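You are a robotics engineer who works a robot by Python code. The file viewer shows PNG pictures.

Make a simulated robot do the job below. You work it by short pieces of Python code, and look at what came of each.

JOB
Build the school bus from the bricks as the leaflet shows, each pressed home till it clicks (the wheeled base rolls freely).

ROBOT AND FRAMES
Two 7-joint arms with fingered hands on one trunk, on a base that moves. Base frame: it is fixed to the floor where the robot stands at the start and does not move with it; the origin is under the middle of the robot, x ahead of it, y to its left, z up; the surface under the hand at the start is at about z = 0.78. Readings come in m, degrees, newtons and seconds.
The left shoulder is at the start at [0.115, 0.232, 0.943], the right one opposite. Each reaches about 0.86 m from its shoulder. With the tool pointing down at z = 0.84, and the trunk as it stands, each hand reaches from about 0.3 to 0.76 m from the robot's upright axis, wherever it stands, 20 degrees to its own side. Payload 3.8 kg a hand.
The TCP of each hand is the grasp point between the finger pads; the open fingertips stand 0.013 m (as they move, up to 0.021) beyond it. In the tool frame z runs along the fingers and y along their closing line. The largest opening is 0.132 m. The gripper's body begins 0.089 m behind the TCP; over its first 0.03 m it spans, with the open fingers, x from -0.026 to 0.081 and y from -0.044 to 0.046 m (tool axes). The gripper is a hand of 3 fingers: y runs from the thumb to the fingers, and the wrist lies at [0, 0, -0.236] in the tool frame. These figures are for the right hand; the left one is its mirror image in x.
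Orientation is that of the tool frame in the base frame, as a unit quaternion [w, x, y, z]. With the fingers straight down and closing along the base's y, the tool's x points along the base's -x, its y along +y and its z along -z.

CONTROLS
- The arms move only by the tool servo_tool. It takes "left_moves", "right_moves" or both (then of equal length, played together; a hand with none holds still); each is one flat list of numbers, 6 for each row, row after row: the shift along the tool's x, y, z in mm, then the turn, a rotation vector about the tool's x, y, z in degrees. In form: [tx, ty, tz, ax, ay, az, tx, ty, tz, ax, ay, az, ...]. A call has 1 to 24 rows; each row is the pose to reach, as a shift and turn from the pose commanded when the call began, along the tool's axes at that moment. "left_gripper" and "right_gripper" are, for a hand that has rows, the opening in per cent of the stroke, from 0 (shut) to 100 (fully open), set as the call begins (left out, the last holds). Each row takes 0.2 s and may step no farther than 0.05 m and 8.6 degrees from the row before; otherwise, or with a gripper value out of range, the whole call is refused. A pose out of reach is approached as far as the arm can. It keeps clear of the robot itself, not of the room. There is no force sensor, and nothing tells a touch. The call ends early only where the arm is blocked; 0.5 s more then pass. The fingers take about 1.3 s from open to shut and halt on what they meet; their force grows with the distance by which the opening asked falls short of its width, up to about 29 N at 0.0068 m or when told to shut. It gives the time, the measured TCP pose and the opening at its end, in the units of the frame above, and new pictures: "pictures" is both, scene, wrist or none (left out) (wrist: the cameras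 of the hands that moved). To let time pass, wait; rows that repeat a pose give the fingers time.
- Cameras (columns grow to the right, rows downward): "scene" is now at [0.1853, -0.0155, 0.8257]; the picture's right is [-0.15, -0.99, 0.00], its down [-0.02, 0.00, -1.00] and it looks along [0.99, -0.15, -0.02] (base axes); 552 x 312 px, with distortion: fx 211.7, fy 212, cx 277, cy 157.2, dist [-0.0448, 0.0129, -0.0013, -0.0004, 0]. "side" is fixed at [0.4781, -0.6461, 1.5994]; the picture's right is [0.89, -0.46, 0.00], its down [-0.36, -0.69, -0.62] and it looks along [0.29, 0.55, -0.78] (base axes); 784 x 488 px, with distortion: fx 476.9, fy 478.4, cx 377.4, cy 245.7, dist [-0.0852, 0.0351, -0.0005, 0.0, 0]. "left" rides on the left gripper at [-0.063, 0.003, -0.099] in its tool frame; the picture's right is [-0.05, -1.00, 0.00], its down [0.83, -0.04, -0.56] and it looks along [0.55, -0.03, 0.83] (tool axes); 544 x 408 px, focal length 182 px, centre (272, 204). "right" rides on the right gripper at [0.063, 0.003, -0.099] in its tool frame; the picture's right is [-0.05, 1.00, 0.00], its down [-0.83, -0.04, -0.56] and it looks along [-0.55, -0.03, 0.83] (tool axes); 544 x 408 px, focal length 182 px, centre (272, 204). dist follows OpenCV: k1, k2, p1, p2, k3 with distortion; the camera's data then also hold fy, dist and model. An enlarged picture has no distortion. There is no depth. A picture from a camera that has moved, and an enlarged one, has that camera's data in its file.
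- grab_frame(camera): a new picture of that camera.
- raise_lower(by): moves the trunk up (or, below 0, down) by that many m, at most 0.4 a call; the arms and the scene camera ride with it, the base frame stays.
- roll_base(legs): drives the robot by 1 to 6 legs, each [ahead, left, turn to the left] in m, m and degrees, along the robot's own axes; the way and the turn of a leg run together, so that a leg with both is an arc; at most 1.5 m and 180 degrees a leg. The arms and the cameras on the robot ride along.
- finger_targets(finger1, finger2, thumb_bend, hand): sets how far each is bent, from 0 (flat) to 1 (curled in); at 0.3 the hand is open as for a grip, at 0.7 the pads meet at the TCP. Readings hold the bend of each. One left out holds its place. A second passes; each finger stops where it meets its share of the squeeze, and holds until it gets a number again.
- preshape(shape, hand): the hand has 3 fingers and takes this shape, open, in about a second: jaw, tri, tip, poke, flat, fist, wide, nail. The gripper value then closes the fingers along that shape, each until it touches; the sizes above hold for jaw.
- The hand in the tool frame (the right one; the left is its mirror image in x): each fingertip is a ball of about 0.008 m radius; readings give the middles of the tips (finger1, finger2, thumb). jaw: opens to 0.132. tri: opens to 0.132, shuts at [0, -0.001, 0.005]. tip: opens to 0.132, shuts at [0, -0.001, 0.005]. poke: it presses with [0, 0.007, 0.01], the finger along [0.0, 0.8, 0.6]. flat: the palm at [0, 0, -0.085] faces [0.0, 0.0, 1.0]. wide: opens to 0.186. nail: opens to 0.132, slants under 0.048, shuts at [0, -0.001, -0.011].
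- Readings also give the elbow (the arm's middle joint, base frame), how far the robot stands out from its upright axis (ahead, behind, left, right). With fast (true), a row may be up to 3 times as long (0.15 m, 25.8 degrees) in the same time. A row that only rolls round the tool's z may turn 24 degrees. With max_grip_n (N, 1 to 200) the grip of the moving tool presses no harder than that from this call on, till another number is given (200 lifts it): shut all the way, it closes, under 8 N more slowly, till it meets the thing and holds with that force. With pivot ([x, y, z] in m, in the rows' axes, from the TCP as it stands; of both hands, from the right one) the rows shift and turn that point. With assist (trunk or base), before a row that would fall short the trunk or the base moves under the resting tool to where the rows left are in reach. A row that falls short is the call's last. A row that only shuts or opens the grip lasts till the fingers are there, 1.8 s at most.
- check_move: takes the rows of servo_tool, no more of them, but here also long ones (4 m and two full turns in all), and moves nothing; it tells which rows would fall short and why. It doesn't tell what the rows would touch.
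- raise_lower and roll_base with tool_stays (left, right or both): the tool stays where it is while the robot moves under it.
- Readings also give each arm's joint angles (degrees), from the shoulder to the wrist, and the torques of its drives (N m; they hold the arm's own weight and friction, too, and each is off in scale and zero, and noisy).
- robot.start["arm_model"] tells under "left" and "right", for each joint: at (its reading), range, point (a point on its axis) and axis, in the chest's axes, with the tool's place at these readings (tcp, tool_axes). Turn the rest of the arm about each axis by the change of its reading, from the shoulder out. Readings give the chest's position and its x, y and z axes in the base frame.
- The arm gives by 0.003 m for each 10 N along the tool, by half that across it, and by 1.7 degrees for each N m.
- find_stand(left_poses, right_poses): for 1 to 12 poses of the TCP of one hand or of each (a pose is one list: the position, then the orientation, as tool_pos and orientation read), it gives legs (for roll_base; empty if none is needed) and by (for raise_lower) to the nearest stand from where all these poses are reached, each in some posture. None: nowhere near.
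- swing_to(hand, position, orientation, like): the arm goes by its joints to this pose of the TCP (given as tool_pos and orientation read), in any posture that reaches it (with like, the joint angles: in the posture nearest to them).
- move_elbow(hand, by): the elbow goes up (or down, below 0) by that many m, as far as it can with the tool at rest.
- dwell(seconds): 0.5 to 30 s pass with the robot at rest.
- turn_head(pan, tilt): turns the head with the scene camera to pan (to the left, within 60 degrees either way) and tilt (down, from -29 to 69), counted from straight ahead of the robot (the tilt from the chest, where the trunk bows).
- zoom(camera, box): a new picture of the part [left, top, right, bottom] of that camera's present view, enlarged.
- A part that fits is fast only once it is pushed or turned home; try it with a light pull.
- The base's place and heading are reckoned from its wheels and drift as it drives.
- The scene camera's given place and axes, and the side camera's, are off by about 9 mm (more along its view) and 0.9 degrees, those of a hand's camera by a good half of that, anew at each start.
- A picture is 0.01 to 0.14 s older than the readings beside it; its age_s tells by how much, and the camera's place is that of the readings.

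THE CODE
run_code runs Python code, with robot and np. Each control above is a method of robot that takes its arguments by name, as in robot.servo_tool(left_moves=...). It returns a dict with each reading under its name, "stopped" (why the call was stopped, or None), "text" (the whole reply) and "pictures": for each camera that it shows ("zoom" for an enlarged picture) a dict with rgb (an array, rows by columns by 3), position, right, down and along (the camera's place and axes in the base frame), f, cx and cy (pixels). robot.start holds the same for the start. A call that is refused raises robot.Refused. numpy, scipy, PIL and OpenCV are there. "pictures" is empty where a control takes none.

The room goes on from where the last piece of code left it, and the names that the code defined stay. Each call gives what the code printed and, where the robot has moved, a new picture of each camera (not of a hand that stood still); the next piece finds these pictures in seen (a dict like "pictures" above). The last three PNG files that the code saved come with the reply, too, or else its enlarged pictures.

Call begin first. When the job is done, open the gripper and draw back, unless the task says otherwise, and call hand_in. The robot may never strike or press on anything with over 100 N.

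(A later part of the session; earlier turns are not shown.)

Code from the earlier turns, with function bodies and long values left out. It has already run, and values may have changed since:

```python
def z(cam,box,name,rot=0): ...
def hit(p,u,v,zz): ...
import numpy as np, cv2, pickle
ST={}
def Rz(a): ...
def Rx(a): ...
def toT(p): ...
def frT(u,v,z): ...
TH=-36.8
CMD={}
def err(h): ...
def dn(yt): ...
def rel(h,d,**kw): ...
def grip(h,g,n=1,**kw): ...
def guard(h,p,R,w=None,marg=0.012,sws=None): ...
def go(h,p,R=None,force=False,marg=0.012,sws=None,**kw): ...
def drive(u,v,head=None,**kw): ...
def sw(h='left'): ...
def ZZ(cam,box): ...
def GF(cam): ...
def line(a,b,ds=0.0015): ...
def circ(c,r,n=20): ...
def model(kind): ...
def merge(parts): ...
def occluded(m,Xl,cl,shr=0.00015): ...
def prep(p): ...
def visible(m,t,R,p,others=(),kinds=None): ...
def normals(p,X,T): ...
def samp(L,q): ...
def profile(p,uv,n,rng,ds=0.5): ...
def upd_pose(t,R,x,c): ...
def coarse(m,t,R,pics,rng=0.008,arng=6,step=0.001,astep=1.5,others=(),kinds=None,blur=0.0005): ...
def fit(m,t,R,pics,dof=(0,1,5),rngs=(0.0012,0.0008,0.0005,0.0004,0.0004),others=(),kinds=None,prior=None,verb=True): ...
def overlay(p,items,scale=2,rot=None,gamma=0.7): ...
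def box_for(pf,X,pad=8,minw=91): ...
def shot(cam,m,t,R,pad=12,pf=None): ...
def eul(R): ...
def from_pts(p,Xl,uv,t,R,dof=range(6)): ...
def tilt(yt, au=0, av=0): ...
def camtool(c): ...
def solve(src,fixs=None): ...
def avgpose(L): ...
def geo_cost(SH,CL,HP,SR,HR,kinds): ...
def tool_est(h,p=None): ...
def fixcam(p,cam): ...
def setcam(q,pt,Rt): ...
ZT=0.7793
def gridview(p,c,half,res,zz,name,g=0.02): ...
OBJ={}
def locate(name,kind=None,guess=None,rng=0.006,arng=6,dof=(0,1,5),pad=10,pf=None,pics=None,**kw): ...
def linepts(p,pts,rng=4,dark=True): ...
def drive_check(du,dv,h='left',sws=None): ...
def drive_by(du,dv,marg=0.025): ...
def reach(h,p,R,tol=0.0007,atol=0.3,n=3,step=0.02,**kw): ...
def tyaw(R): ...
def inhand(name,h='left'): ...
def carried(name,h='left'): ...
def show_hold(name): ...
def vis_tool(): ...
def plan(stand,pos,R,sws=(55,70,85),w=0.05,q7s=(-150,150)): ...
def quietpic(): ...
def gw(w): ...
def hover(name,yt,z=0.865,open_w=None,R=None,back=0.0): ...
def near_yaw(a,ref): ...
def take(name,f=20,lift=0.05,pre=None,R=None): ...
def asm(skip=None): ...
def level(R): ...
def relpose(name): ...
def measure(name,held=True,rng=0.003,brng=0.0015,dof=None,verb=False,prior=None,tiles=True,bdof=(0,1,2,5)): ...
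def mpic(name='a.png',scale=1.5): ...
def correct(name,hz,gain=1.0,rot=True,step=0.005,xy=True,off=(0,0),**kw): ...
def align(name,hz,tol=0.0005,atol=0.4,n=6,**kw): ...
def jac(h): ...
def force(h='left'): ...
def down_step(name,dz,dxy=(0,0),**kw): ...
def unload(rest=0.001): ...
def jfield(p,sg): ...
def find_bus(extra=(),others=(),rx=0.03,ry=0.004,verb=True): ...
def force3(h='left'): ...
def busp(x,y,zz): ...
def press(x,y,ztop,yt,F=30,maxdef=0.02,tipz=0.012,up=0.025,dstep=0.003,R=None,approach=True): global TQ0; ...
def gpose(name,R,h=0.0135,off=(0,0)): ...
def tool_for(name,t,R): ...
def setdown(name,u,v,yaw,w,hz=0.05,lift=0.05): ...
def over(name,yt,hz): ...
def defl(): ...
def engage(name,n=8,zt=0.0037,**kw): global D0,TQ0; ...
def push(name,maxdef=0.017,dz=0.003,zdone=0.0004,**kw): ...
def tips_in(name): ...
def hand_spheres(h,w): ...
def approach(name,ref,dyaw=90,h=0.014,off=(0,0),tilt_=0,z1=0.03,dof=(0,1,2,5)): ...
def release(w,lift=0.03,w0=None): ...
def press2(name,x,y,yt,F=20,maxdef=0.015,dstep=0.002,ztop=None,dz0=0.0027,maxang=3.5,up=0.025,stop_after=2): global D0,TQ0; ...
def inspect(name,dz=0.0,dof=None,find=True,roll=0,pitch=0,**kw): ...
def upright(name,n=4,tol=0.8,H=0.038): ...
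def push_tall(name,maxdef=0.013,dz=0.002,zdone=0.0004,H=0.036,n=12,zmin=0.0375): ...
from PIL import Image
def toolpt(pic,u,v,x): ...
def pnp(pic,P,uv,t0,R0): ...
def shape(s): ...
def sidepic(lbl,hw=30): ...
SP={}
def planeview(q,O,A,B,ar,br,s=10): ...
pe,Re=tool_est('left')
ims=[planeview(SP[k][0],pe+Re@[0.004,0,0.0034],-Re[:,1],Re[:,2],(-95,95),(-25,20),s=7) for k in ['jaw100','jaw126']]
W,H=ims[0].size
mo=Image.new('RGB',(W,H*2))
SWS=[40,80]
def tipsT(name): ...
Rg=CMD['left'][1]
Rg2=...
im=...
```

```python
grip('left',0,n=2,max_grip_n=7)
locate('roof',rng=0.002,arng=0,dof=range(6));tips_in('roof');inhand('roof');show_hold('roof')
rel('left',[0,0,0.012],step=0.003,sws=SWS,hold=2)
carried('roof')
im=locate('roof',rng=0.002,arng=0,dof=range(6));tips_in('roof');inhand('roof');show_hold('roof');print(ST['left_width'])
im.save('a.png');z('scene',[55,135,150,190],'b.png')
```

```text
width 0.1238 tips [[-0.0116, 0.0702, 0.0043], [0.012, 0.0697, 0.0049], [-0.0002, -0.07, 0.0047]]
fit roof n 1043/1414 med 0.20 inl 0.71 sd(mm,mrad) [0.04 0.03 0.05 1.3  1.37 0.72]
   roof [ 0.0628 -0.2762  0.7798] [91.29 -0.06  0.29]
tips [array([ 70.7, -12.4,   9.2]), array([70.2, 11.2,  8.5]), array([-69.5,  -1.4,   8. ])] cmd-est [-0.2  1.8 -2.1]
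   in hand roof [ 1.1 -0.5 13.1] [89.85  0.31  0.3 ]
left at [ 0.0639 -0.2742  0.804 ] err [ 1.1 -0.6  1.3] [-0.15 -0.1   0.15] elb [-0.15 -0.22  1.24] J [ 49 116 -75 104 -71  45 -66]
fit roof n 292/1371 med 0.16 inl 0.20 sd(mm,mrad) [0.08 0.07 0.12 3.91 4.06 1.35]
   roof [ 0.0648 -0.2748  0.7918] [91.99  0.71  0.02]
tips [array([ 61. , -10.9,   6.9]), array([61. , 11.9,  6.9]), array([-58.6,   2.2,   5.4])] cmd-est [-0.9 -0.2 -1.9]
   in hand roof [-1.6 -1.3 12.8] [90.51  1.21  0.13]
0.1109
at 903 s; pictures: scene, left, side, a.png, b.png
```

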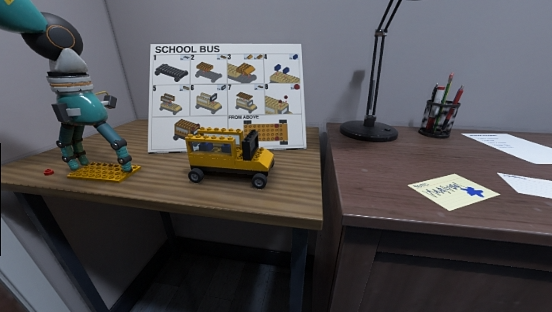

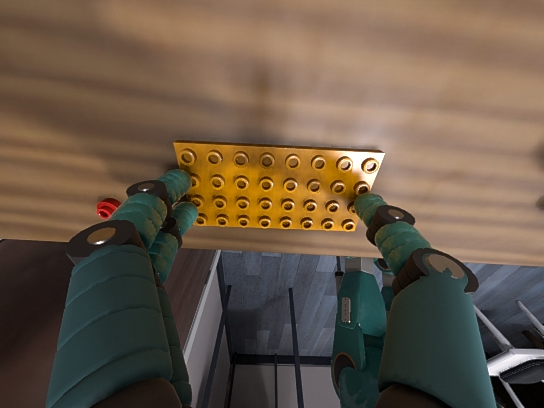

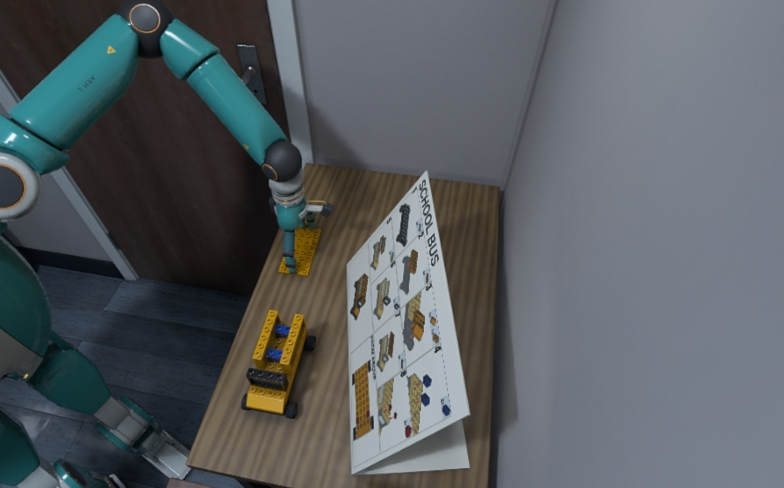

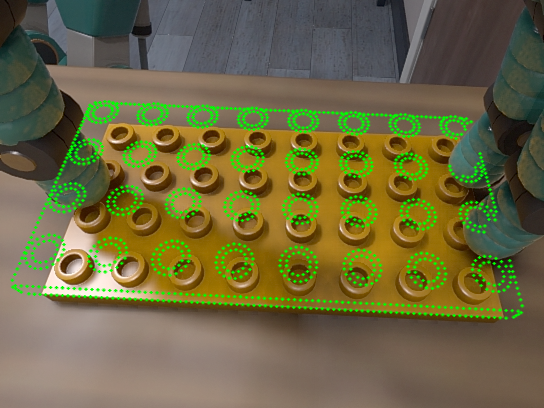

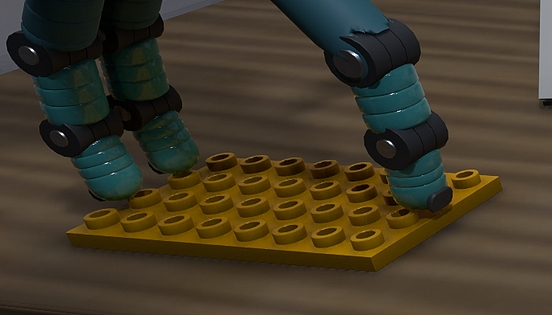

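```python
grip('left',100)
OBJ['roof']=('roof',frT(0.0628,-0.2762,0.7798),Rz(TH+91.3))
locate('roof',rng=0.004,arng=3,dof=(0,1,2,5));tips_in('roof')
Rg=dn(tyaw(OBJ['roof'][2])-90)
# level all three tips
def level_tips(name,R):
    key=[k for k in ST if 'left' in k and 'tip' in k][0];T=ST[key];T=np.array(list(T.values()) if isinstance(T,dict) else T);return T
T=tipsT('roof');print(T.round(4))
Rg2=Rg@Rx(0.35*(1 if (Rg@Rx(0.35)@[0,-0.075,0])[2]<(Rg@[0,-0.075,0])[2] else -1))
reach('left',gpose('roof',Rg2,0.0135),Rg2,tol=0.0008,step=0.003)
locate('roof',rng=0.001,arng=0,dof=(0,1,2,5));tips_in('roof')
TQ0=np.array(ST['left_joint torques']);D0=defl()
for i in range(7):
    rel('left',[0,0,-0.002],step=0.001,hold=2,sws=SWS,quiet=True)
    im=locate('roof',rng=0.001,arng=0,dof=(0,1,2,5));tips_in('roof');print('F %.1f defl %.1f'%(force(),(defl()-D0)*1000))
    if force()>8 or defl()-D0>0.0055: break
im.save('a.png');z('scene',[55,140,150,195],'b.png')
```

```text
width 0.1308 tips [[-0.0114, 0.0741, 0.0048], [0.0117, 0.0743, 0.0054], [0.0005, -0.0758, 0.0035]]
fit roof n 1085/1429 med 0.19 inl 0.74 sd(mm,mrad) [0.03 0.02 0.05 0.49]
   roof [ 0.063  -0.2739  0.7799] [91.8  0.   0. ]
tips [array([ 74.5, -11.8,  19.8]), array([74.9, 11.3, 19.1]), array([-75.3,   0.9,  19.9])] cmd-est [-0.9 -0.5 -1.2]
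[[ 0.0745 -0.0118  0.0198]
 [ 0.0749  0.0113  0.0191]
 [-0.0753  0.0009  0.0199]]
left at [ 0.0628 -0.274   0.799 ] off [-0.2  0.1  1.2] 0.23 n 3 elb [-0.15 -0.22  1.24] J [ 49 116 -75 104 -71  44 -66]
fit roof n 1090/1421 med 0.19 inl 0.74 sd(mm,mrad) [0.03 0.02 0.05 0.51]
   roof [ 0.0629 -0.2743  0.7799] [91.84  0.    0.  ]
tips [array([ 74.5, -11.1,  14.8]), array([74.6, 12. , 14.2]), array([-75.5,   0.4,  14.9])] cmd-est [ 0.7  1.3 -1.2]
fit roof n 1069/1417 med 0.20 inl 0.73 sd(mm,mrad) [0.03 0.02 0.05 0.5 ]
   roof [ 0.0635 -0.2738  0.7793] [91.81  0.    0.  ]
tips [array([ 74.7, -12. ,  12.9]), array([74.8, 11.1, 12.3]), array([-75.2,  -0.6,  13. ])] cmd-est [-0.9  1.6 -0.6]
F 1.4 defl -0.6
fit roof n 1045/1415 med 0.19 inl 0.71 sd(mm,mrad) [0.03 0.03 0.05 0.52]
   roof [ 0.063  -0.274   0.7798] [91.81  0.    0.  ]
tips [array([ 75.3, -11.9,  10.5]), array([75.4, 11.2,  9.9]), array([-74.7,  -0.5,  10.6])] cmd-est [-0.6  1.  -0.8]
F 0.7 defl -0.4
fit roof n 1057/1414 med 0.21 inl 0.72 sd(mm,mrad) [0.03 0.03 0.05 0.53]
   roof [ 0.0635 -0.2743  0.7792] [91.81  0.    0.  ]
tips [array([ 75.1, -11.1,   8.7]), array([75.3, 12. ,  8. ]), array([-74.8,   0.2,   9.1])] cmd-est [-0.1  1.2 -0.5]
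F 0.7 defl -0.8
fit roof n 1060/1414 med 0.20 inl 0.72 sd(mm,mrad) [0.03 0.03 0.05 0.51]
   roof [ 0.0636 -0.2741  0.7792] [91.8  0.   0. ]
tips [array([ 76.1, -11.4,   8. ]), array([74.7, 11.8,  7. ]), array([-73.9,  -0.1,   7.6])] cmd-est [-0.1  1.6 -1.5]
F 5.4 defl 0.3
fit roof n 1045/1414 med 0.21 inl 0.70 sd(mm,mrad) [0.03 0.03 0.05 0.54]
   roof [ 0.0633 -0.274   0.7791] [91.81  0.    0.  ]
tips [array([ 74.8, -12.1,   8.4]), array([75.2, 11.7,  7. ]), array([-75.4,  -0.6,   7.1])] cmd-est [-0.3  1.  -3.2]
F 8.4 defl 2.0
at 912 s; pictures: scene, left, side, a.png, b.png
```

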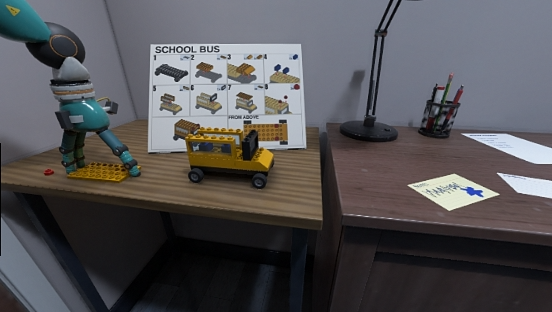

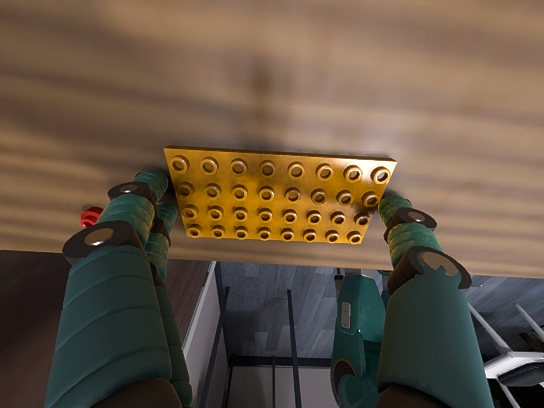

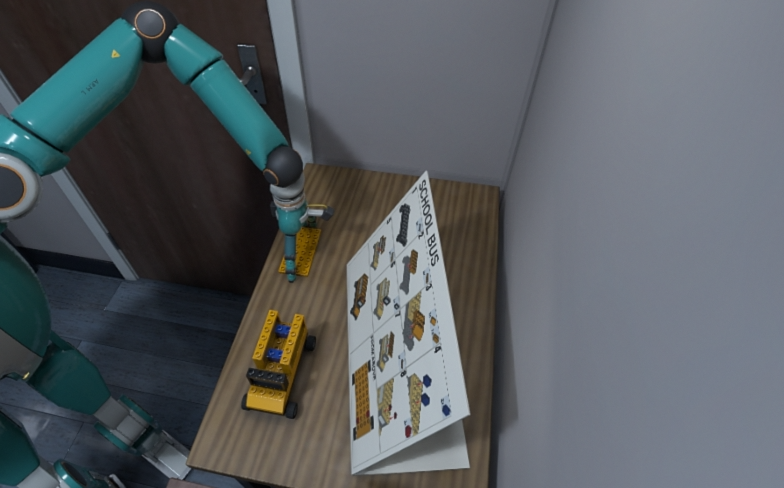

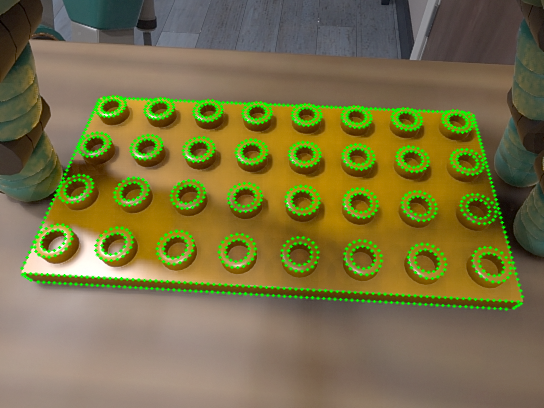

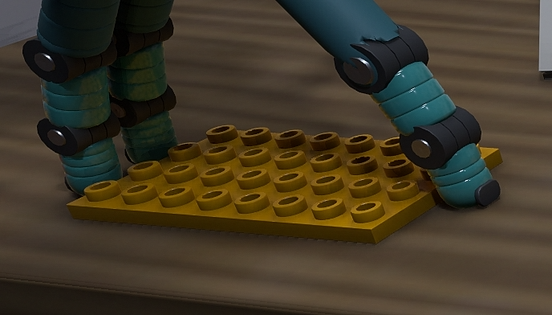

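```python
grip('left',0,n=4,max_grip_n=5)
locate('roof',rng=0.002,arng=0,dof=(0,1,2,5));tips_in('roof');print('F %.1f defl %.1f'%(force(),(defl()-D0)*1000),ST['left_width'])
z('scene',[55,140,150,195],'b.png')
```

```text
width 0.1196 tips [[-0.012, 0.0691, 0.0031], [0.0124, 0.0693, 0.0037], [0.0, -0.0728, 0.0031]]
fit roof n 1033/1411 med 0.22 inl 0.70 sd(mm,mrad) [0.03 0.03 0.05 0.55]
   roof [ 0.0632 -0.2744  0.7793] [91.87  0.    0.  ]
tips [array([ 70.6, -12.5,   9.2]), array([70.8, 11.9,  8.5]), array([-71.3,  -0.8,   8.6])] cmd-est [-0.6  1.  -3.5]
F 9.2 defl 2.3 0.1196
at 913 s; pictures: scene, left, side, b.png
```

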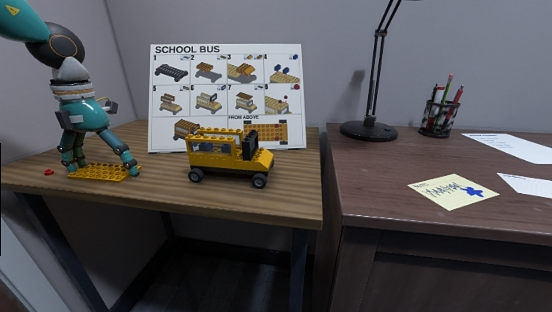

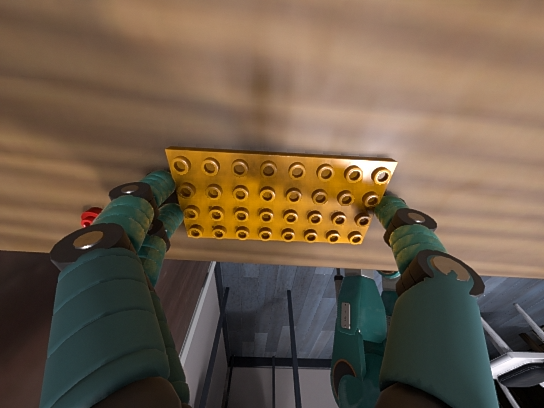

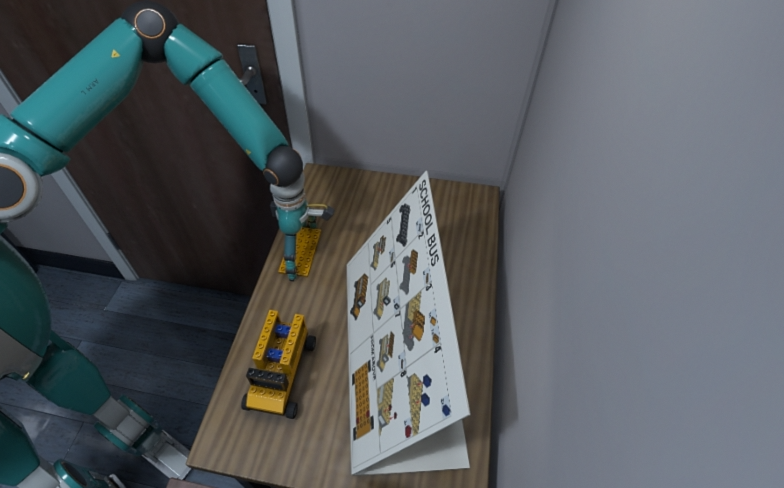

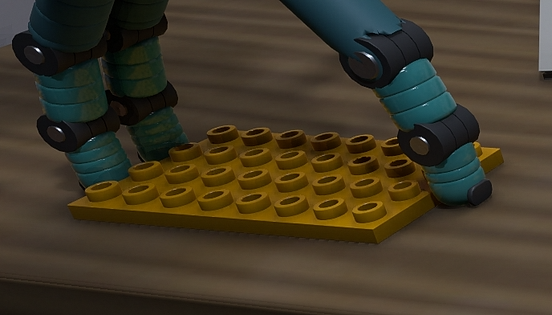

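```python
inhand('roof')
rel('left',[0,0,0.016],step=0.008,sws=SWS,hold=2)
print(ST['left_width'])
t0=OBJ['roof']
carried('roof')
im=locate('roof',rng=0.002,arng=0,dof=range(6));tips_in('roof')
im.save('a.png');z('scene',[55,135,150,190],'b.png')
```

```text
left at [ 0.0631 -0.2737  0.804 ] err [-0.3 -1.3  0.3] [-0.03  0.14  0.19] elb [-0.15 -0.22  1.24] J [ 49 117 -74 105 -70  45 -66]
0.1111
fit roof n 265/1373 med 0.24 inl 0.17 sd(mm,mrad) [0.09 0.08 0.13 3.51 4.65 2.18]
   roof [ 0.0602 -0.2733  0.7918] [91.21 -0.9   0.73]
tips [array([ 63.1, -13.1,   6.2]), array([61.7, 11. ,  5. ]), array([-63.9,  -3.1,   8.3])] cmd-est [ 0.8  0.5 -0.4]
at 914 s; pictures: scene, left, side, a.png, b.png
```

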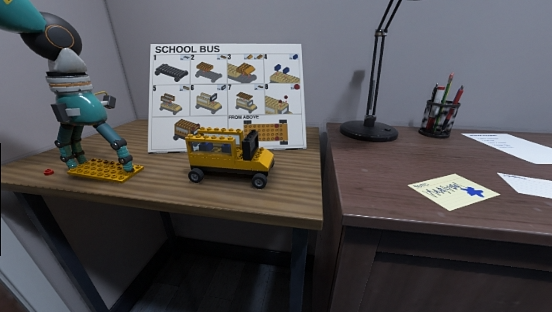

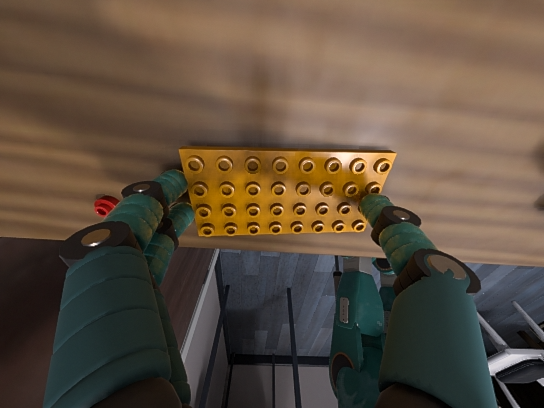

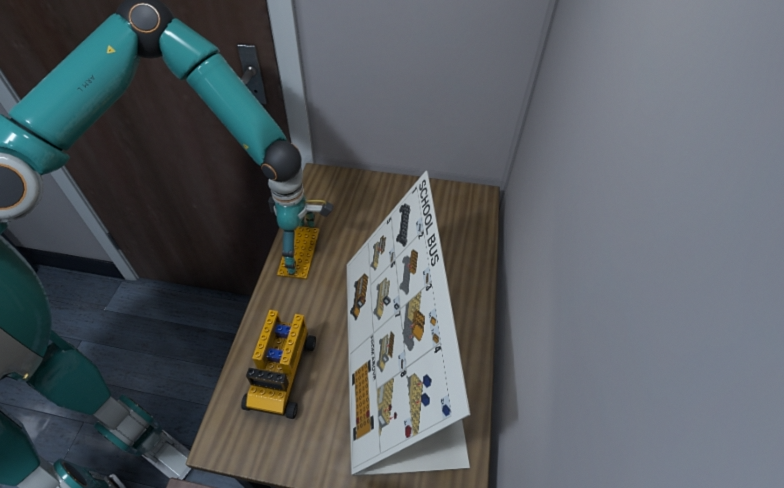

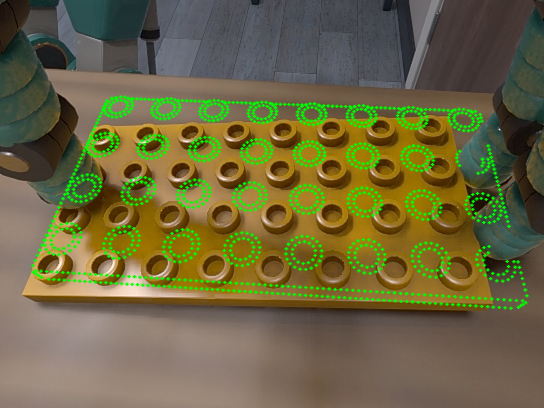

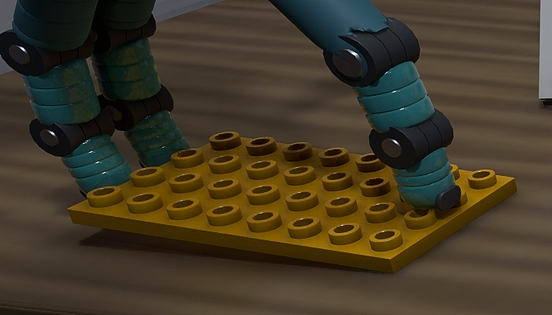

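```python
rel('left',[0,0,-0.005],step=0.002,sws=SWS,hold=1)
grip('left',gw(0.122));grip('left',100)
rel('left',[0,0,0.008],step=0.004,sws=SWS,hold=2)
OBJ['roof']=('roof',frT(0.063,-0.281,0.7795),Rz(TH+91.5))
im=locate('roof',rng=0.008,arng=6,dof=(0,1,2,5));tips_in('roof');im.save('a.png')
p=GF('left')
pz=ZZ('left',[150,200,400,300]);Image.fromarray(pz['rgb']).save('b.png')
print([ (u,v,toT(hit(p,u,v,ZT))) for u,v in [(230,246),(330,252),(480,261)]])
```

```text
left at [ 0.0619 -0.2724  0.8007] err [-0.5  0.5  2. ] [-0.61  0.2   0.18] elb [-0.15 -0.22  1.24] J [ 49 116 -75 104 -69  44 -67]
width 0.1221 tips [[-0.0125, 0.0687, 0.0057], [0.0117, 0.0692, 0.0048], [-0.0004, -0.0732, 0.0038]]
width 0.1306 tips [[-0.0124, 0.074, 0.0048], [0.0117, 0.0737, 0.0045], [0.0001, -0.0759, 0.0027]]
left at [ 0.0627 -0.2744  0.8066] err [-1.1 -1.6 -0.1] [ 0.05 -0.01  0.19] elb [-0.15 -0.22  1.25] J [ 49 117 -74 105 -70  45 -66]
fit roof n 920/1435 med 0.20 inl 0.62 sd(mm,mrad) [0.04 0.02 0.07 0.58]
   roof [ 0.0626 -0.2805  0.7797] [92.49  0.    0.  ]
tips [array([ 80.4, -13.6,  23.3]), array([80.3, 10.5, 23.5]), array([-67.1,   0.2,  23.7])] cmd-est [ 0.7  1.4 -0.5]
[(230, 246, array([-0.0025, -0.2375,  0.7793])), (330, 252, array([-0.0022, -0.3321,  0.7793])), (480, 261, array([-0.0015, -0.4839,  0.7793]))]
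at 918 s; pictures: scene, left, side, a.png, b.png
```

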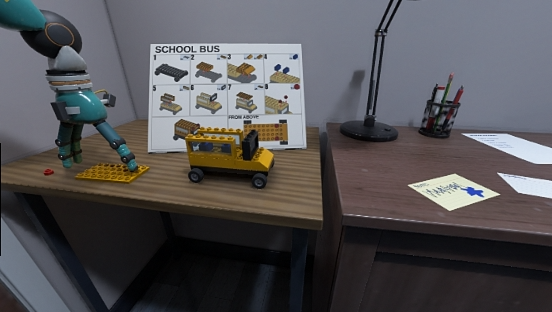

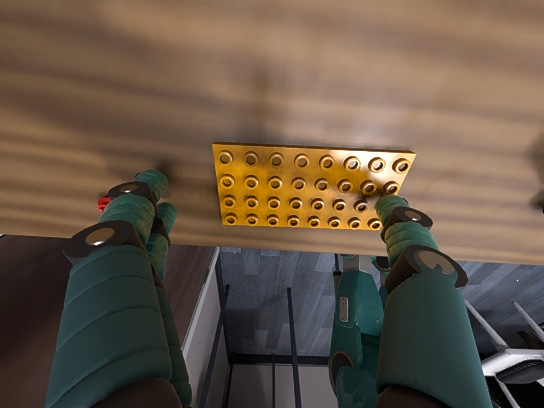

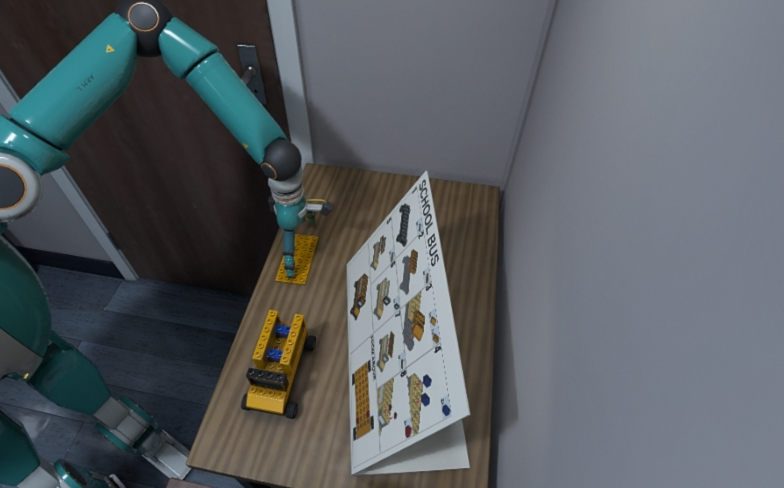

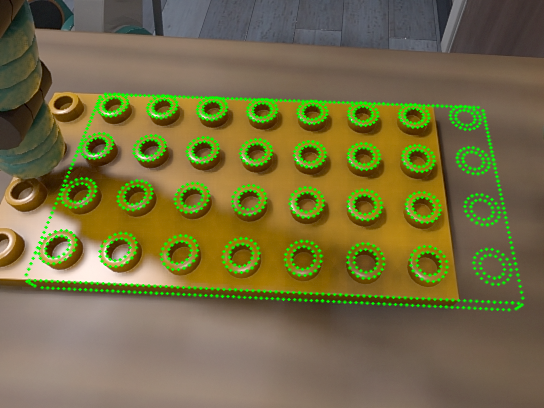

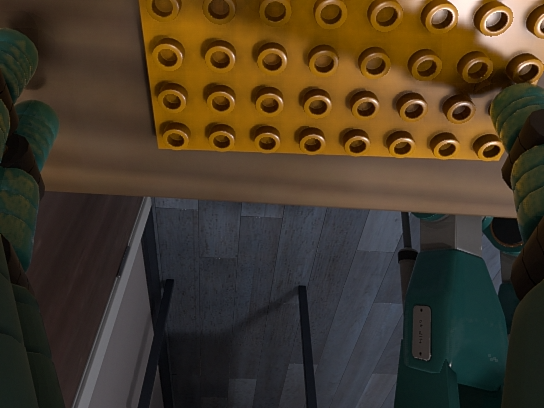

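```python
OBJ['roof']=('roof',frT(0.063,-0.2965,0.7795),Rz(TH+92.5))
im=approach('roof',2,dyaw=90,h=0.016,z1=0.008)
Rg=dn(tyaw(OBJ['roof'][2])-90);Rg2=Rg@Rx(0.35*(1 if (Rg@Rx(0.35)@[0,-0.075,0])[2]<(Rg@[0,-0.075,0])[2] else -1))
reach('left',gpose('roof',Rg2,0.0088),Rg2,tol=0.0007,step=0.003)
locate('roof',rng=0.001,arng=0,dof=(0,1,2,5));tips_in('roof')
grip('left',0,n=3,max_grip_n=3)
locate('roof',rng=0.002,arng=0,dof=(0,1,2,5));tips_in('roof');inhand('roof')
zc=CMD['left'][0][2];y0=tyaw(OBJ['roof'][2])-90
Rt=dn(y0).T@CMD['left'][1]
for k,(u_,yy) in enumerate([(0.066,22),(0.068,45)]):
    go('left',frT(u_,-0.295,zc),dn(yy)@Rt,sws=SWS,hold=1)
    carried('roof');im=locate('roof',rng=0.003,arng=3,dof=(0,1,2,5));tips_in('roof');print(ST['left_width'])
    if fit.info['inl']<0.5 or ST['left_width']<0.118: break
im.save('a.png')
```

```text
fit roof n 1087/1435 med 0.19 inl 0.73 sd(mm,mrad) [0.03 0.02 0.05 0.49]
   roof [ 0.0633 -0.2965  0.7798] [92.48  0.    0.  ]
left at [ 0.0628 -0.2968  0.8081] off [-0.6  0.  -0.2] 0.32 n 2 elb [-0.15 -0.22  1.24] J [ 49 116 -72 107 -73  47 -60]
fit roof n 1112/1435 med 0.19 inl 0.75 sd(mm,mrad) [0.03 0.02 0.05 0.49]
   roof [ 0.0622 -0.2961  0.7799] [92.45  0.    0.  ]
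left at [ 0.0613 -0.2954  0.8003] off [-0.4  1.1 -0.5] 0.5 n 3 elb [-0.15 -0.22  1.24] J [ 48 116 -72 107 -73  45 -61]
fit roof n 1098/1428 med 0.18 inl 0.75 sd(mm,mrad) [0.03 0.02 0.05 0.48]
   roof [ 0.0625 -0.2965  0.7791] [92.49  0.    0.  ]
tips [array([ 75.1, -11.3,  16.2]), array([74.8, 12.8, 16.3]), array([-73.4,   1.5,  17.6])] cmd-est [-0.7 -0.4  0.4]
left at [ 0.0626 -0.2964  0.7927] off [ 0.1  0.1 -0.4] 0.21 n 2 elb [-0.14 -0.22  1.23] J [ 48 114 -72 106 -75  45 -60]
fit roof n 1071/1414 med 0.23 inl 0.72 sd(mm,mrad) [0.03 0.03 0.05 0.55]
   roof [ 0.0625 -0.2964  0.7794] [92.46  0.    0.  ]
tips [array([ 74.1, -12.6,   9. ]), array([73.8, 11.5,  9.3]), array([-76.4,  -0.4,   8.7])] cmd-est [-0.4  0.1  0.8]
width 0.1242 tips [[-0.0111, 0.0683, 0.0058], [0.0115, 0.0698, 0.0047], [-0.001, -0.0726, 0.0041]]
fit roof n 1059/1414 med 0.19 inl 0.72 sd(mm,mrad) [0.03 0.03 0.05 0.52]
   roof [ 0.0624 -0.2974  0.7793] [92.48  0.    0.  ]
tips [array([ 69.1, -11.4,   8.1]), array([70.6, 11.2,  9.3]), array([-71.8,  -1.1,   9.1])] cmd-est [-0.3  0.3  0.7]
left at [ 0.0678 -0.2943  0.7929] err [ 1.9 -0.5 -0.6] [ 0.07  0.15 -0.15] elb [-0.14 -0.22  1.23] J [ 47 114 -71 105 -74  46 -41]
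fit roof n 1050/1409 med 0.23 inl 0.71 sd(mm,mrad) [0.04 0.02 0.05 0.56]
   roof [ 0.0672 -0.2959  0.7795] [111.87  -0.13   0.04]
tips [array([ 69.2, -11.3,   8.6]), array([70.5, 11.9,  9.7]), array([-71.7,  -1.5,   9.6])] cmd-est [-0.9  0.8 -0. ]
0.124
left at [ 0.0679 -0.2939  0.7938] err [0.6 0.9 0.3] [-0.3   0.05 -0.42] elb [-0.14 -0.22  1.23] J [ 46 114 -70 105 -73  46 -19]
fit roof n 1042/1413 med 0.21 inl 0.70 sd(mm,mrad) [0.03 0.03 0.05 0.55]
   roof [ 0.0689 -0.2946  0.7799] [134.58   0.13  -0.01]
tips [array([ 69.2, -11.2,   8.3]), array([70.5, 12. ,  9.3]), array([-71.7,  -1.6,   9.3])] cmd-est [-1.1 -0.7 -0.1]
0.124
at 928 s; pictures: scene, left, side, a.png
```

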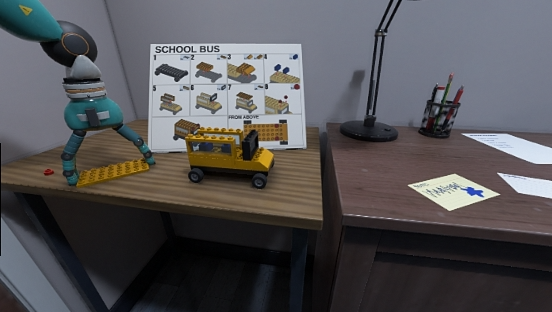

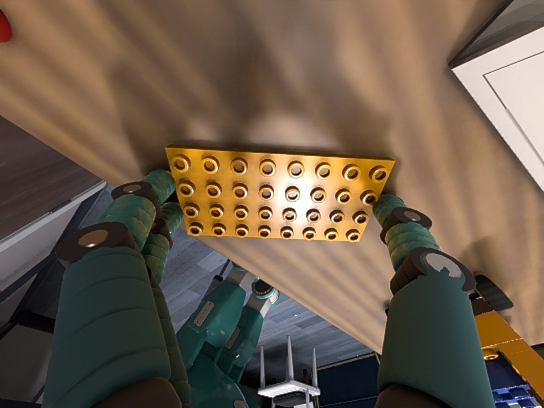

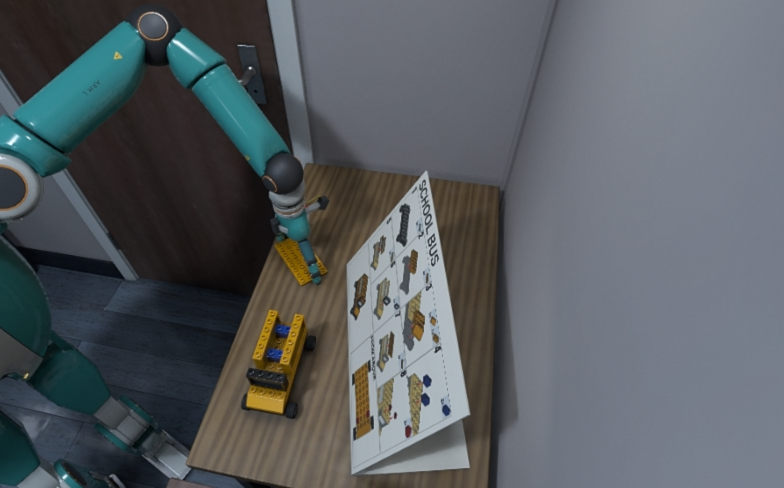

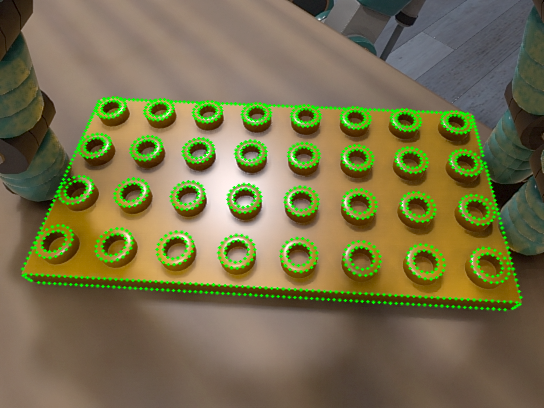

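```python
for k,(u_,yy) in enumerate([(0.06,68),(0.05,90),(0.033,90),(0.0175,90)]):
    go('left',frT(u_,-0.295,zc),dn(yy)@Rt,sws=SWS,hold=1,step=0.006)
    carried('roof');im=locate('roof',rng=0.003,arng=3,dof=(0,1,2,5));tips_in('roof');print(ST['left_width'])
    if fit.info['inl']<0.5 or ST['left_width']<0.118: break
im.save('a.png');z('scene',[30,140,130,200],'b.png')
```

```text
left at [ 0.0613 -0.2967  0.7943] err [-0.  -2.1  0.8] [-0.09 -0.27  0.13] elb [-0.14 -0.22  1.24] J [ 45 115 -69 106 -74  45   6]
fit roof n 1023/1410 med 0.25 inl 0.68 sd(mm,mrad) [0.03 0.03 0.06 0.6 ]
   roof [ 0.0614 -0.2964  0.7796] [158.17   0.11  -0.22]
tips [array([ 69.2, -11.3,   9. ]), array([70.6, 11.9, 10.1]), array([-71.7,  -1.3,  10. ])] cmd-est [-0.1  1.  -0.6]
0.1239
left at [ 0.0528 -0.2964  0.7931] err [ 1.4 -2.8 -0.4] [-0.24 -0.08 -0.1 ] elb [-0.15 -0.22  1.24] J [ 43 116 -69 108 -74  43  28]
fit roof n 1036/1408 med 0.20 inl 0.70 sd(mm,mrad) [0.03 0.03 0.05 0.52]
   roof [ 0.0535 -0.2963  0.7796] [179.74   0.16  -0.01]
tips [array([ 69.3, -12.8,   8.8]), array([70.4, 11.2,  8.9]), array([-71. ,  -1.7,   9.5])] cmd-est [-0.9  1.9 -0. ]
0.1236
left at [ 0.0337 -0.2969  0.7929] err [-0.6 -1.9 -0.6] [-0.13 -0.03 -0.25] elb [-0.15 -0.22  1.25] J [ 42 118 -70 112 -74  40  29]
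fit roof n 1058/1413 med 0.20 inl 0.71 sd(mm,mrad) [0.02 0.03 0.05 0.5 ]
   roof [ 0.036  -0.2965  0.779 ] [179.8    0.04   0.01]
tips [array([ 69.4, -13. ,   9.6]), array([70.5, 11. ,  9.8]), array([-70.8,  -1.4,  10.3])] cmd-est [-0.3  1.7 -0.3]
0.1236
left at [ 0.0196 -0.2962  0.7947] err [ 1.  -2.2  1.2] [-0.19 -0.18 -0.25] elb [-0.16 -0.22  1.26] J [ 41 120 -71 115 -76  38  30]
fit roof n 1056/1410 med 0.20 inl 0.71 sd(mm,mrad) [0.03 0.03 0.05 0.51]
   roof [ 0.0213 -0.2969  0.7794] [179.76   0.06  -0.03]
tips [array([ 69.5, -13.1,   9. ]), array([70.7, 10.9,  9.1]), array([-71.2,  -1. ,   9.4])] cmd-est [-0.5  2.4 -0. ]
0.1236
at 932 s; pictures: scene, left, side, a.png, b.png
```

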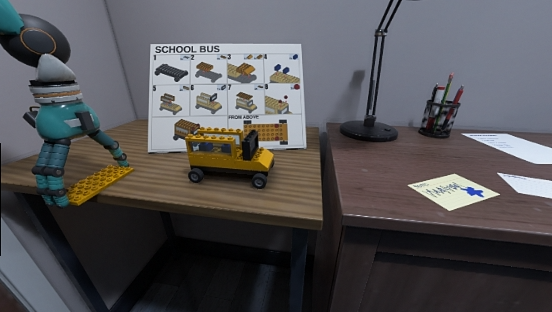

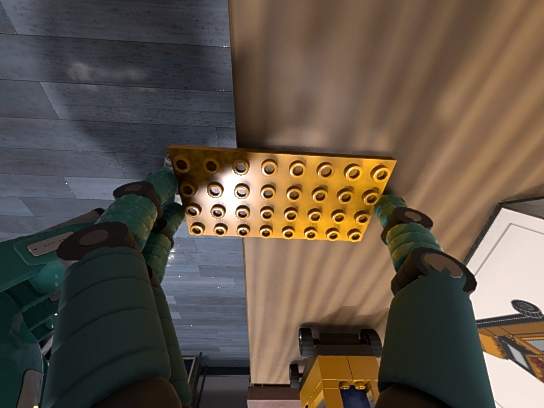

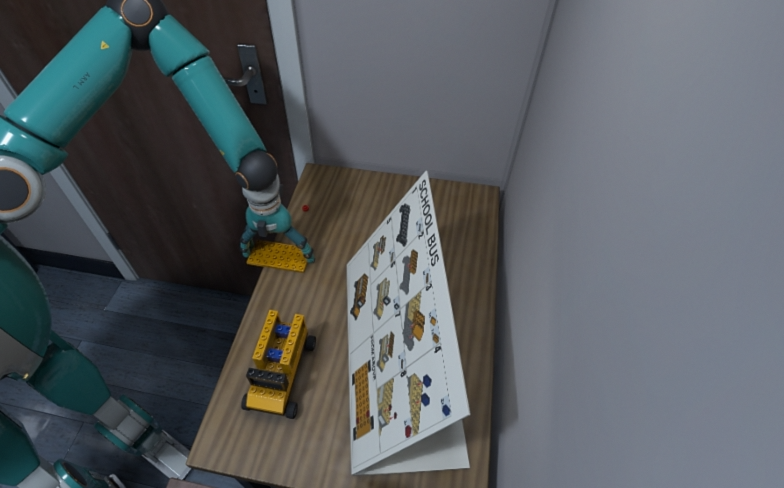

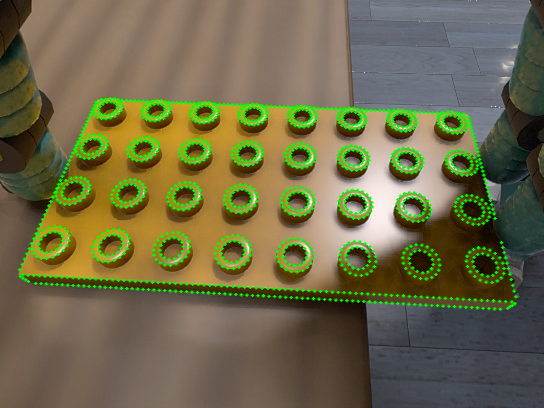

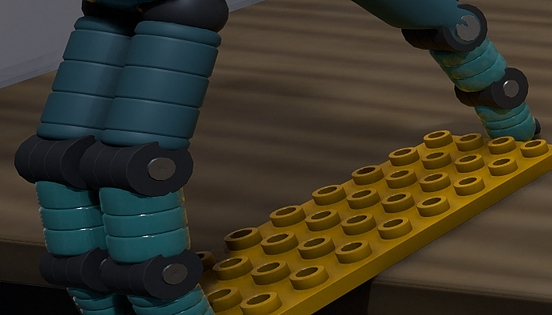

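```python
go('left',frT(0.0135,-0.295,zc),sws=SWS,hold=2,step=0.002)
carried('roof');locate('roof',rng=0.003,arng=0,dof=(0,1,2,5))
grip('left',100)
locate('roof',rng=0.003,arng=0,dof=(0,1,2,5));tips_in('roof')
rel('left',[0,0,0.012],step=0.003,sws=SWS,hold=1)
rel('left',[0,0,0.03],step=0.012,sws=SWS,hold=1)
locate('roof',rng=0.003,arng=0,dof=(0,1,2,5))
tr=toT(OBJ['roof'][1])
go('left',frT(tr[0]-0.041,tr[1],0.835),dn(179.8),sws=SWS,grip=gw(0.082),hold=2)
im=locate('roof',rng=0.003,arng=0,dof=(0,1,2,5));tips_in('roof');im.save('a.png');print(sw())
```

```text
left at [ 0.0143 -0.296   0.7927] err [ 0.  -1.3 -0.8] [-0.13 -0.03 -0.25] elb [-0.15 -0.23  1.26] J [ 41 120 -71 116 -76  37  30]
fit roof n 1025/1410 med 0.20 inl 0.69 sd(mm,mrad) [0.03 0.03 0.05 0.51]
   roof [ 0.0164 -0.2957  0.7795] [179.79   0.02  -0.04]
width 0.1314 tips [[-0.0127, 0.0721, 0.0057], [0.0117, 0.0729, 0.0061], [0.0, -0.0777, 0.0042]]
fit roof n 1050/1404 med 0.19 inl 0.72 sd(mm,mrad) [0.02 0.03 0.05 0.5 ]
   roof [ 0.0162 -0.2962  0.7803] [179.74   0.02  -0.04]
tips [array([ 73.8, -12.5,   7.7]), array([74.6, 11.9,  7.4]), array([-76. ,  -0.2,   8.5])] cmd-est [-0.1  1.5  0.2]
left at [ 0.0142 -0.2959  0.8045] err [ 0.  -1.1 -1. ] [-0.13 -0.03 -0.25] elb [-0.16 -0.23  1.27] J [ 41 122 -71 117 -74  38  29]
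left at [ 0.0129 -0.2961  0.8345] err [-1.1 -0.5 -1. ] [-0.13 -0.03 -0.25] elb [-0.18 -0.23  1.29] J [ 43 126 -70 118 -69  41  26]
fit roof n 1089/1435 med 0.14 inl 0.74 sd(mm,mrad) [0.02 0.03 0.06 0.43]
   roof [ 0.0159 -0.2961  0.7795] [179.73   0.02  -0.04]
left at [-0.025  -0.2964  0.8357] err [-0.1 -0.3  0.7] [-0.29 -0.14  0.06] elb [-0.18 -0.25  1.32] J [ 31 133 -66 125 -67  30 115]
fit roof n 1075/1374 med 0.17 inl 0.75 sd(mm,mrad) [0.04 0.03 0.07 0.55]
   roof [ 0.0165 -0.2957  0.78  ] [179.76   0.02  -0.04]
tips [array([52.9, 48.5, 50.2]), array([29. , 49.7, 51. ]), array([ 41.6, -49.1,  51. ])] cmd-est [-0.2  0.5 -0.4]
28.0
at 939 s; pictures: scene, left, side, a.png
```

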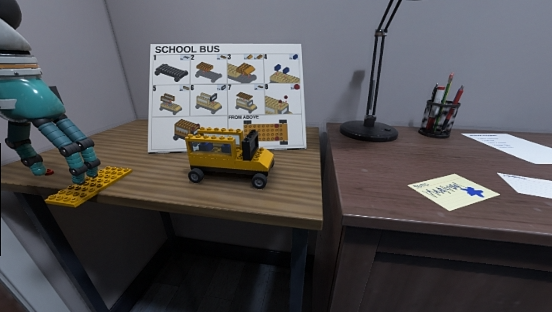

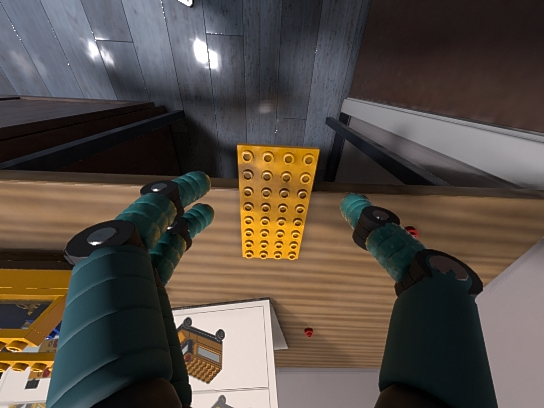

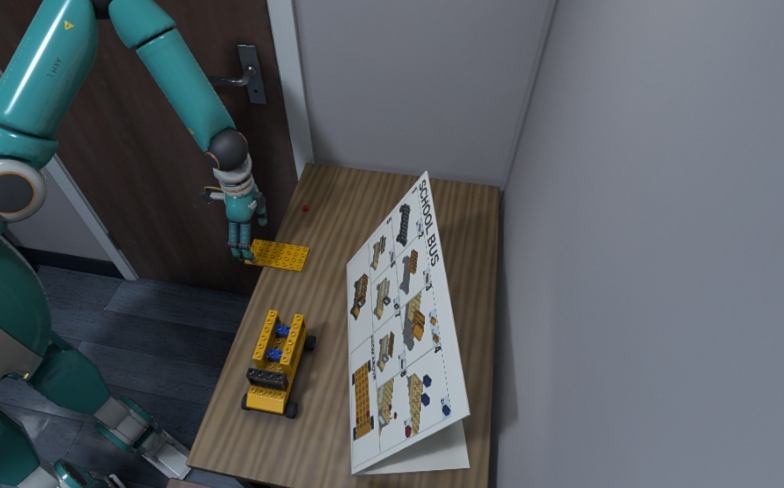

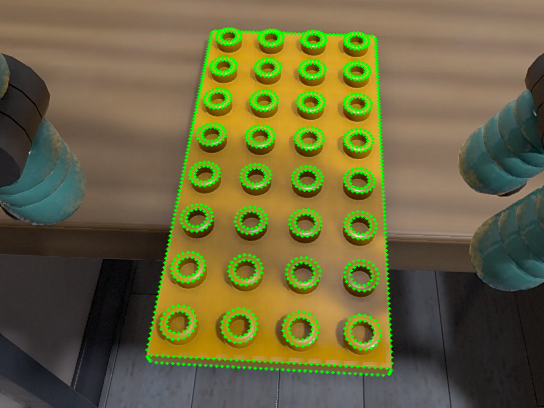

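```python
SWS=[25,70]
Rg=dn(tyaw(OBJ['roof'][2]))
Rg2=Rg@Rx(0.5*(1 if (Rg@Rx(0.35)@[0,-0.075,0])[2]<(Rg@[0,-0.075,0])[2] else -1))
reach('left',gpose('roof',Rg2,0.018,(0.042,0)),Rg2,tol=0.001,step=0.008,n=2)
locate('roof',rng=0.002,arng=0,dof=(0,1,2,5));tips_in('roof')
reach('left',gpose('roof',Rg2,0.0035+OBJ['roof'][1][2]-ZT,(0.042,0)),Rg2,tol=0.0007,step=0.004)
im=locate('roof',rng=0.002,arng=0,dof=(0,1,2,5));tips_in('roof');im.save('a.png')
grip('left',gw(0.070));locate('roof',rng=0.002,arng=0,dof=(0,1,2,5));tips_in('roof')
z('scene',[20,150,120,220],'b.png')
```

```text
left at [-0.0255 -0.2962  0.8022] off [-0.5 -0.5 -0.1] 0.27 n 2 elb [-0.17 -0.24  1.3 ] J [ 27 128 -65 123 -72  27 119]
fit roof n 1028/1370 med 0.18 inl 0.70 sd(mm,mrad) [0.04 0.03 0.05 0.52]
   roof [ 0.0169 -0.2961  0.7798] [179.73   0.02  -0.04]
tips [array([54.4, 47.9, 17.8]), array([30.5, 49.1, 18.4]), array([ 42.9, -49.7,  17.5])] cmd-est [-0.5  3.2 -1.1]
left at [-0.0262 -0.2962  0.7887] off [-1.   0.4  0.4] 0.23 n 3 elb [-0.16 -0.24  1.29] J [ 25 125 -64 122 -77  26 123]
fit roof n 1034/1368 med 0.19 inl 0.71 sd(mm,mrad) [0.04 0.03 0.05 0.49]
   roof [ 0.0157 -0.2961  0.7798] [179.69   0.02  -0.04]
tips [array([53.6, 48. ,  4.1]), array([29.6, 49.1,  4.8]), array([ 42.7, -49.7,   4.2])] cmd-est [-0.6  1.1  0.2]
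width 0.0698 tips [[-0.0115, 0.0426, 0.0043], [0.012, 0.0419, 0.0045], [-0.0005, -0.0454, 0.0035]]
fit roof n 1042/1368 med 0.19 inl 0.72 sd(mm,mrad) [0.04 0.03 0.05 0.5 ]
   roof [ 0.0157 -0.2961  0.7798] [179.68   0.02  -0.04]
tips [array([53.2, 43. ,  5.1]), array([29.7, 42.1,  4.9]), array([ 42.6, -45.1,   5.1])] cmd-est [-0.6  1.1  0.2]
at 945 s; pictures: scene, left, side, a.png, b.png
```

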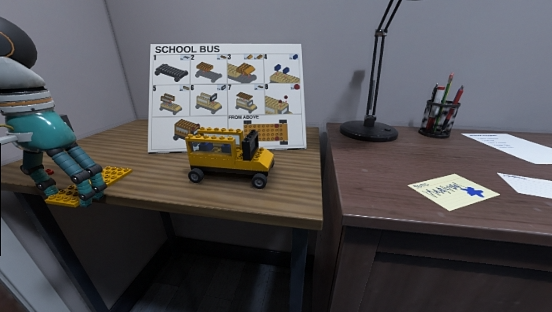

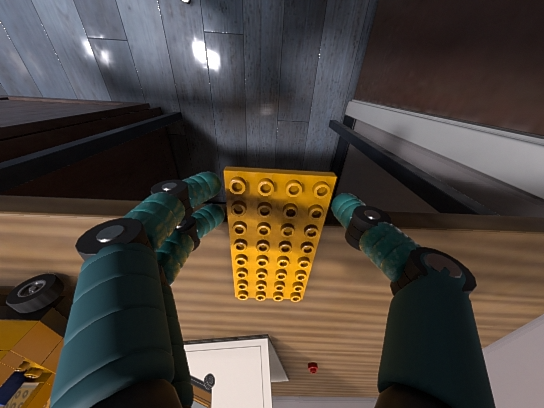

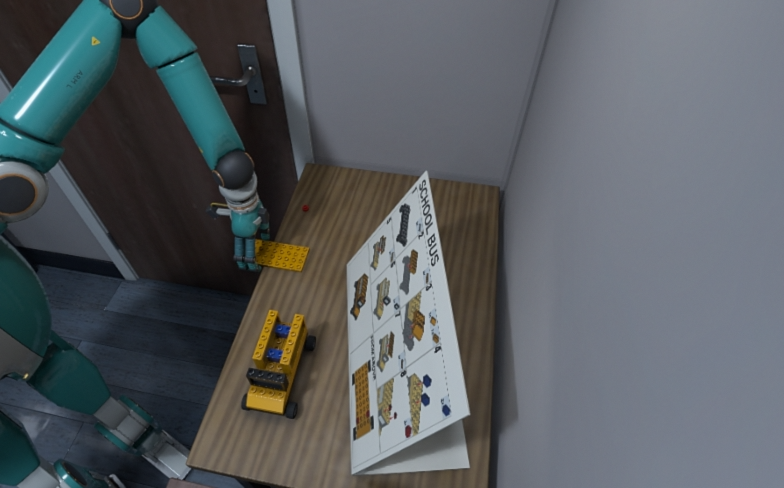

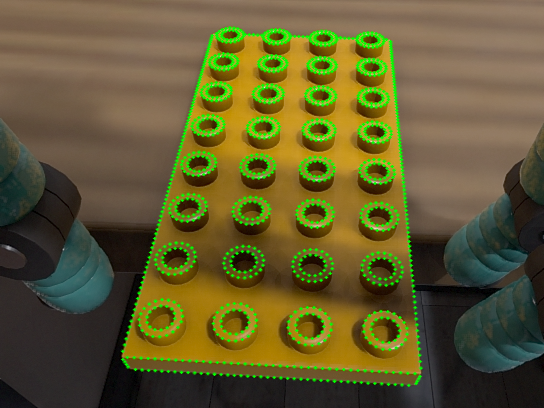

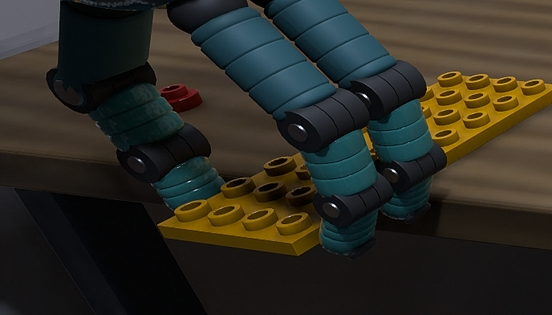

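```python
rel('left',[0,0,-0.002],step=0.001,sws=SWS,hold=2)
locate('roof',rng=0.001,arng=0,dof=(0,1,2,5));tips_in('roof')
grip('left',0,n=3,max_grip_n=7)
locate('roof',rng=0.003,arng=3,dof=range(6));tips_in('roof');inhand('roof');show_hold('roof')
T=tipsT('roof')
if 0.056<ST['left_width']<0.066 and T[:,2].max()<0.0058 and T[:,2].min()>0.0005:
    grip('left',0,n=2,max_grip_n=11)
    locate('roof',rng=0.001,arng=0,dof=range(6));tips_in('roof');inhand('roof')
    rel('left',[0,0,0.005],step=0.0025,sws=SWS,hold=2)
    carried('roof');im=locate('roof',rng=0.001,arng=0,dof=range(6));tips_in('roof');inhand('roof');show_hold('roof');print(ST['left_width']);im.save('a.png')
z('scene',[20,150,120,220],'b.png')
```

```text
left at [-0.0266 -0.297   0.7877] err [-0.3 -1.5  0.7] [-0.01  0.08  0.18] elb [-0.16 -0.24  1.29] J [ 24 125 -64 122 -77  26 124]
fit roof n 1016/1365 med 0.20 inl 0.69 sd(mm,mrad) [0.04 0.03 0.05 0.51]
   roof [ 0.0167 -0.2963  0.7799] [179.66   0.02  -0.04]
tips [array([54.7, 42.9,  2.8]), array([31.3, 42.9,  2.5]), array([ 43.6, -45.1,   3.5])] cmd-est [-0.4  1.2 -0.4]
width 0.059 tips [[-0.0118, 0.0363, 0.0051], [0.0119, 0.0381, 0.0062], [-0.0008, -0.0388, 0.0035]]
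fit roof n 1065/1349 med 0.18 inl 0.74 sd(mm,mrad) [0.05 0.04 0.05 1.11 1.   0.5 ]
   roof [ 0.0168 -0.2963  0.78  ] [179.79   0.16  -0.14]
tips [array([54.8, 36.7,  2.8]), array([31.1, 38.4,  1.7]), array([ 44. , -38.5,   3.6])] cmd-est [-0.3  1.2 -0.4]
   in hand roof [43.1 -0.2  7.4] [-0.19  0.11 -0.62]
width 0.0584 tips [[-0.0118, 0.0363, 0.0051], [0.0115, 0.0371, 0.0053], [-0.0008, -0.0388, 0.0035]]
fit roof n 1045/1347 med 0.17 inl 0.74 sd(mm,mrad) [0.05 0.04 0.05 1.12 0.98 0.52]
   roof [ 0.0168 -0.296   0.78  ] [179.81   0.01   0.11]
tips [array([54.8, 36.9,  2.4]), array([31.5, 37.6,  2.2]), array([ 44. , -38.3,   3.6])] cmd-est [-0.4  1.1 -0.4]
left at [-0.0261 -0.295   0.7916] err [ 1.3 -0.2 -0.4] [-0.01  0.08  0.18] elb [-0.16 -0.24  1.29] J [ 25 126 -64 123 -76  26 122]
fit roof n 1052/1347 med 0.19 inl 0.74 sd(mm,mrad) [0.05 0.04 0.06 1.13 1.   0.51]
   roof [ 0.017  -0.2949  0.7848] [179.85  -0.21   0.11]
tips [array([54.8, 36.7,  2.4]), array([31.5, 37.4,  2.3]), array([ 44. , -38.5,   3.6])] cmd-est [-1.2  0.2 -0.3]
   in hand roof [43.1 -0.2  7.5] [-0.14 -0.25 -0.37]
0.0584
at 949 s; pictures: scene, left, side, a.png, b.png
```

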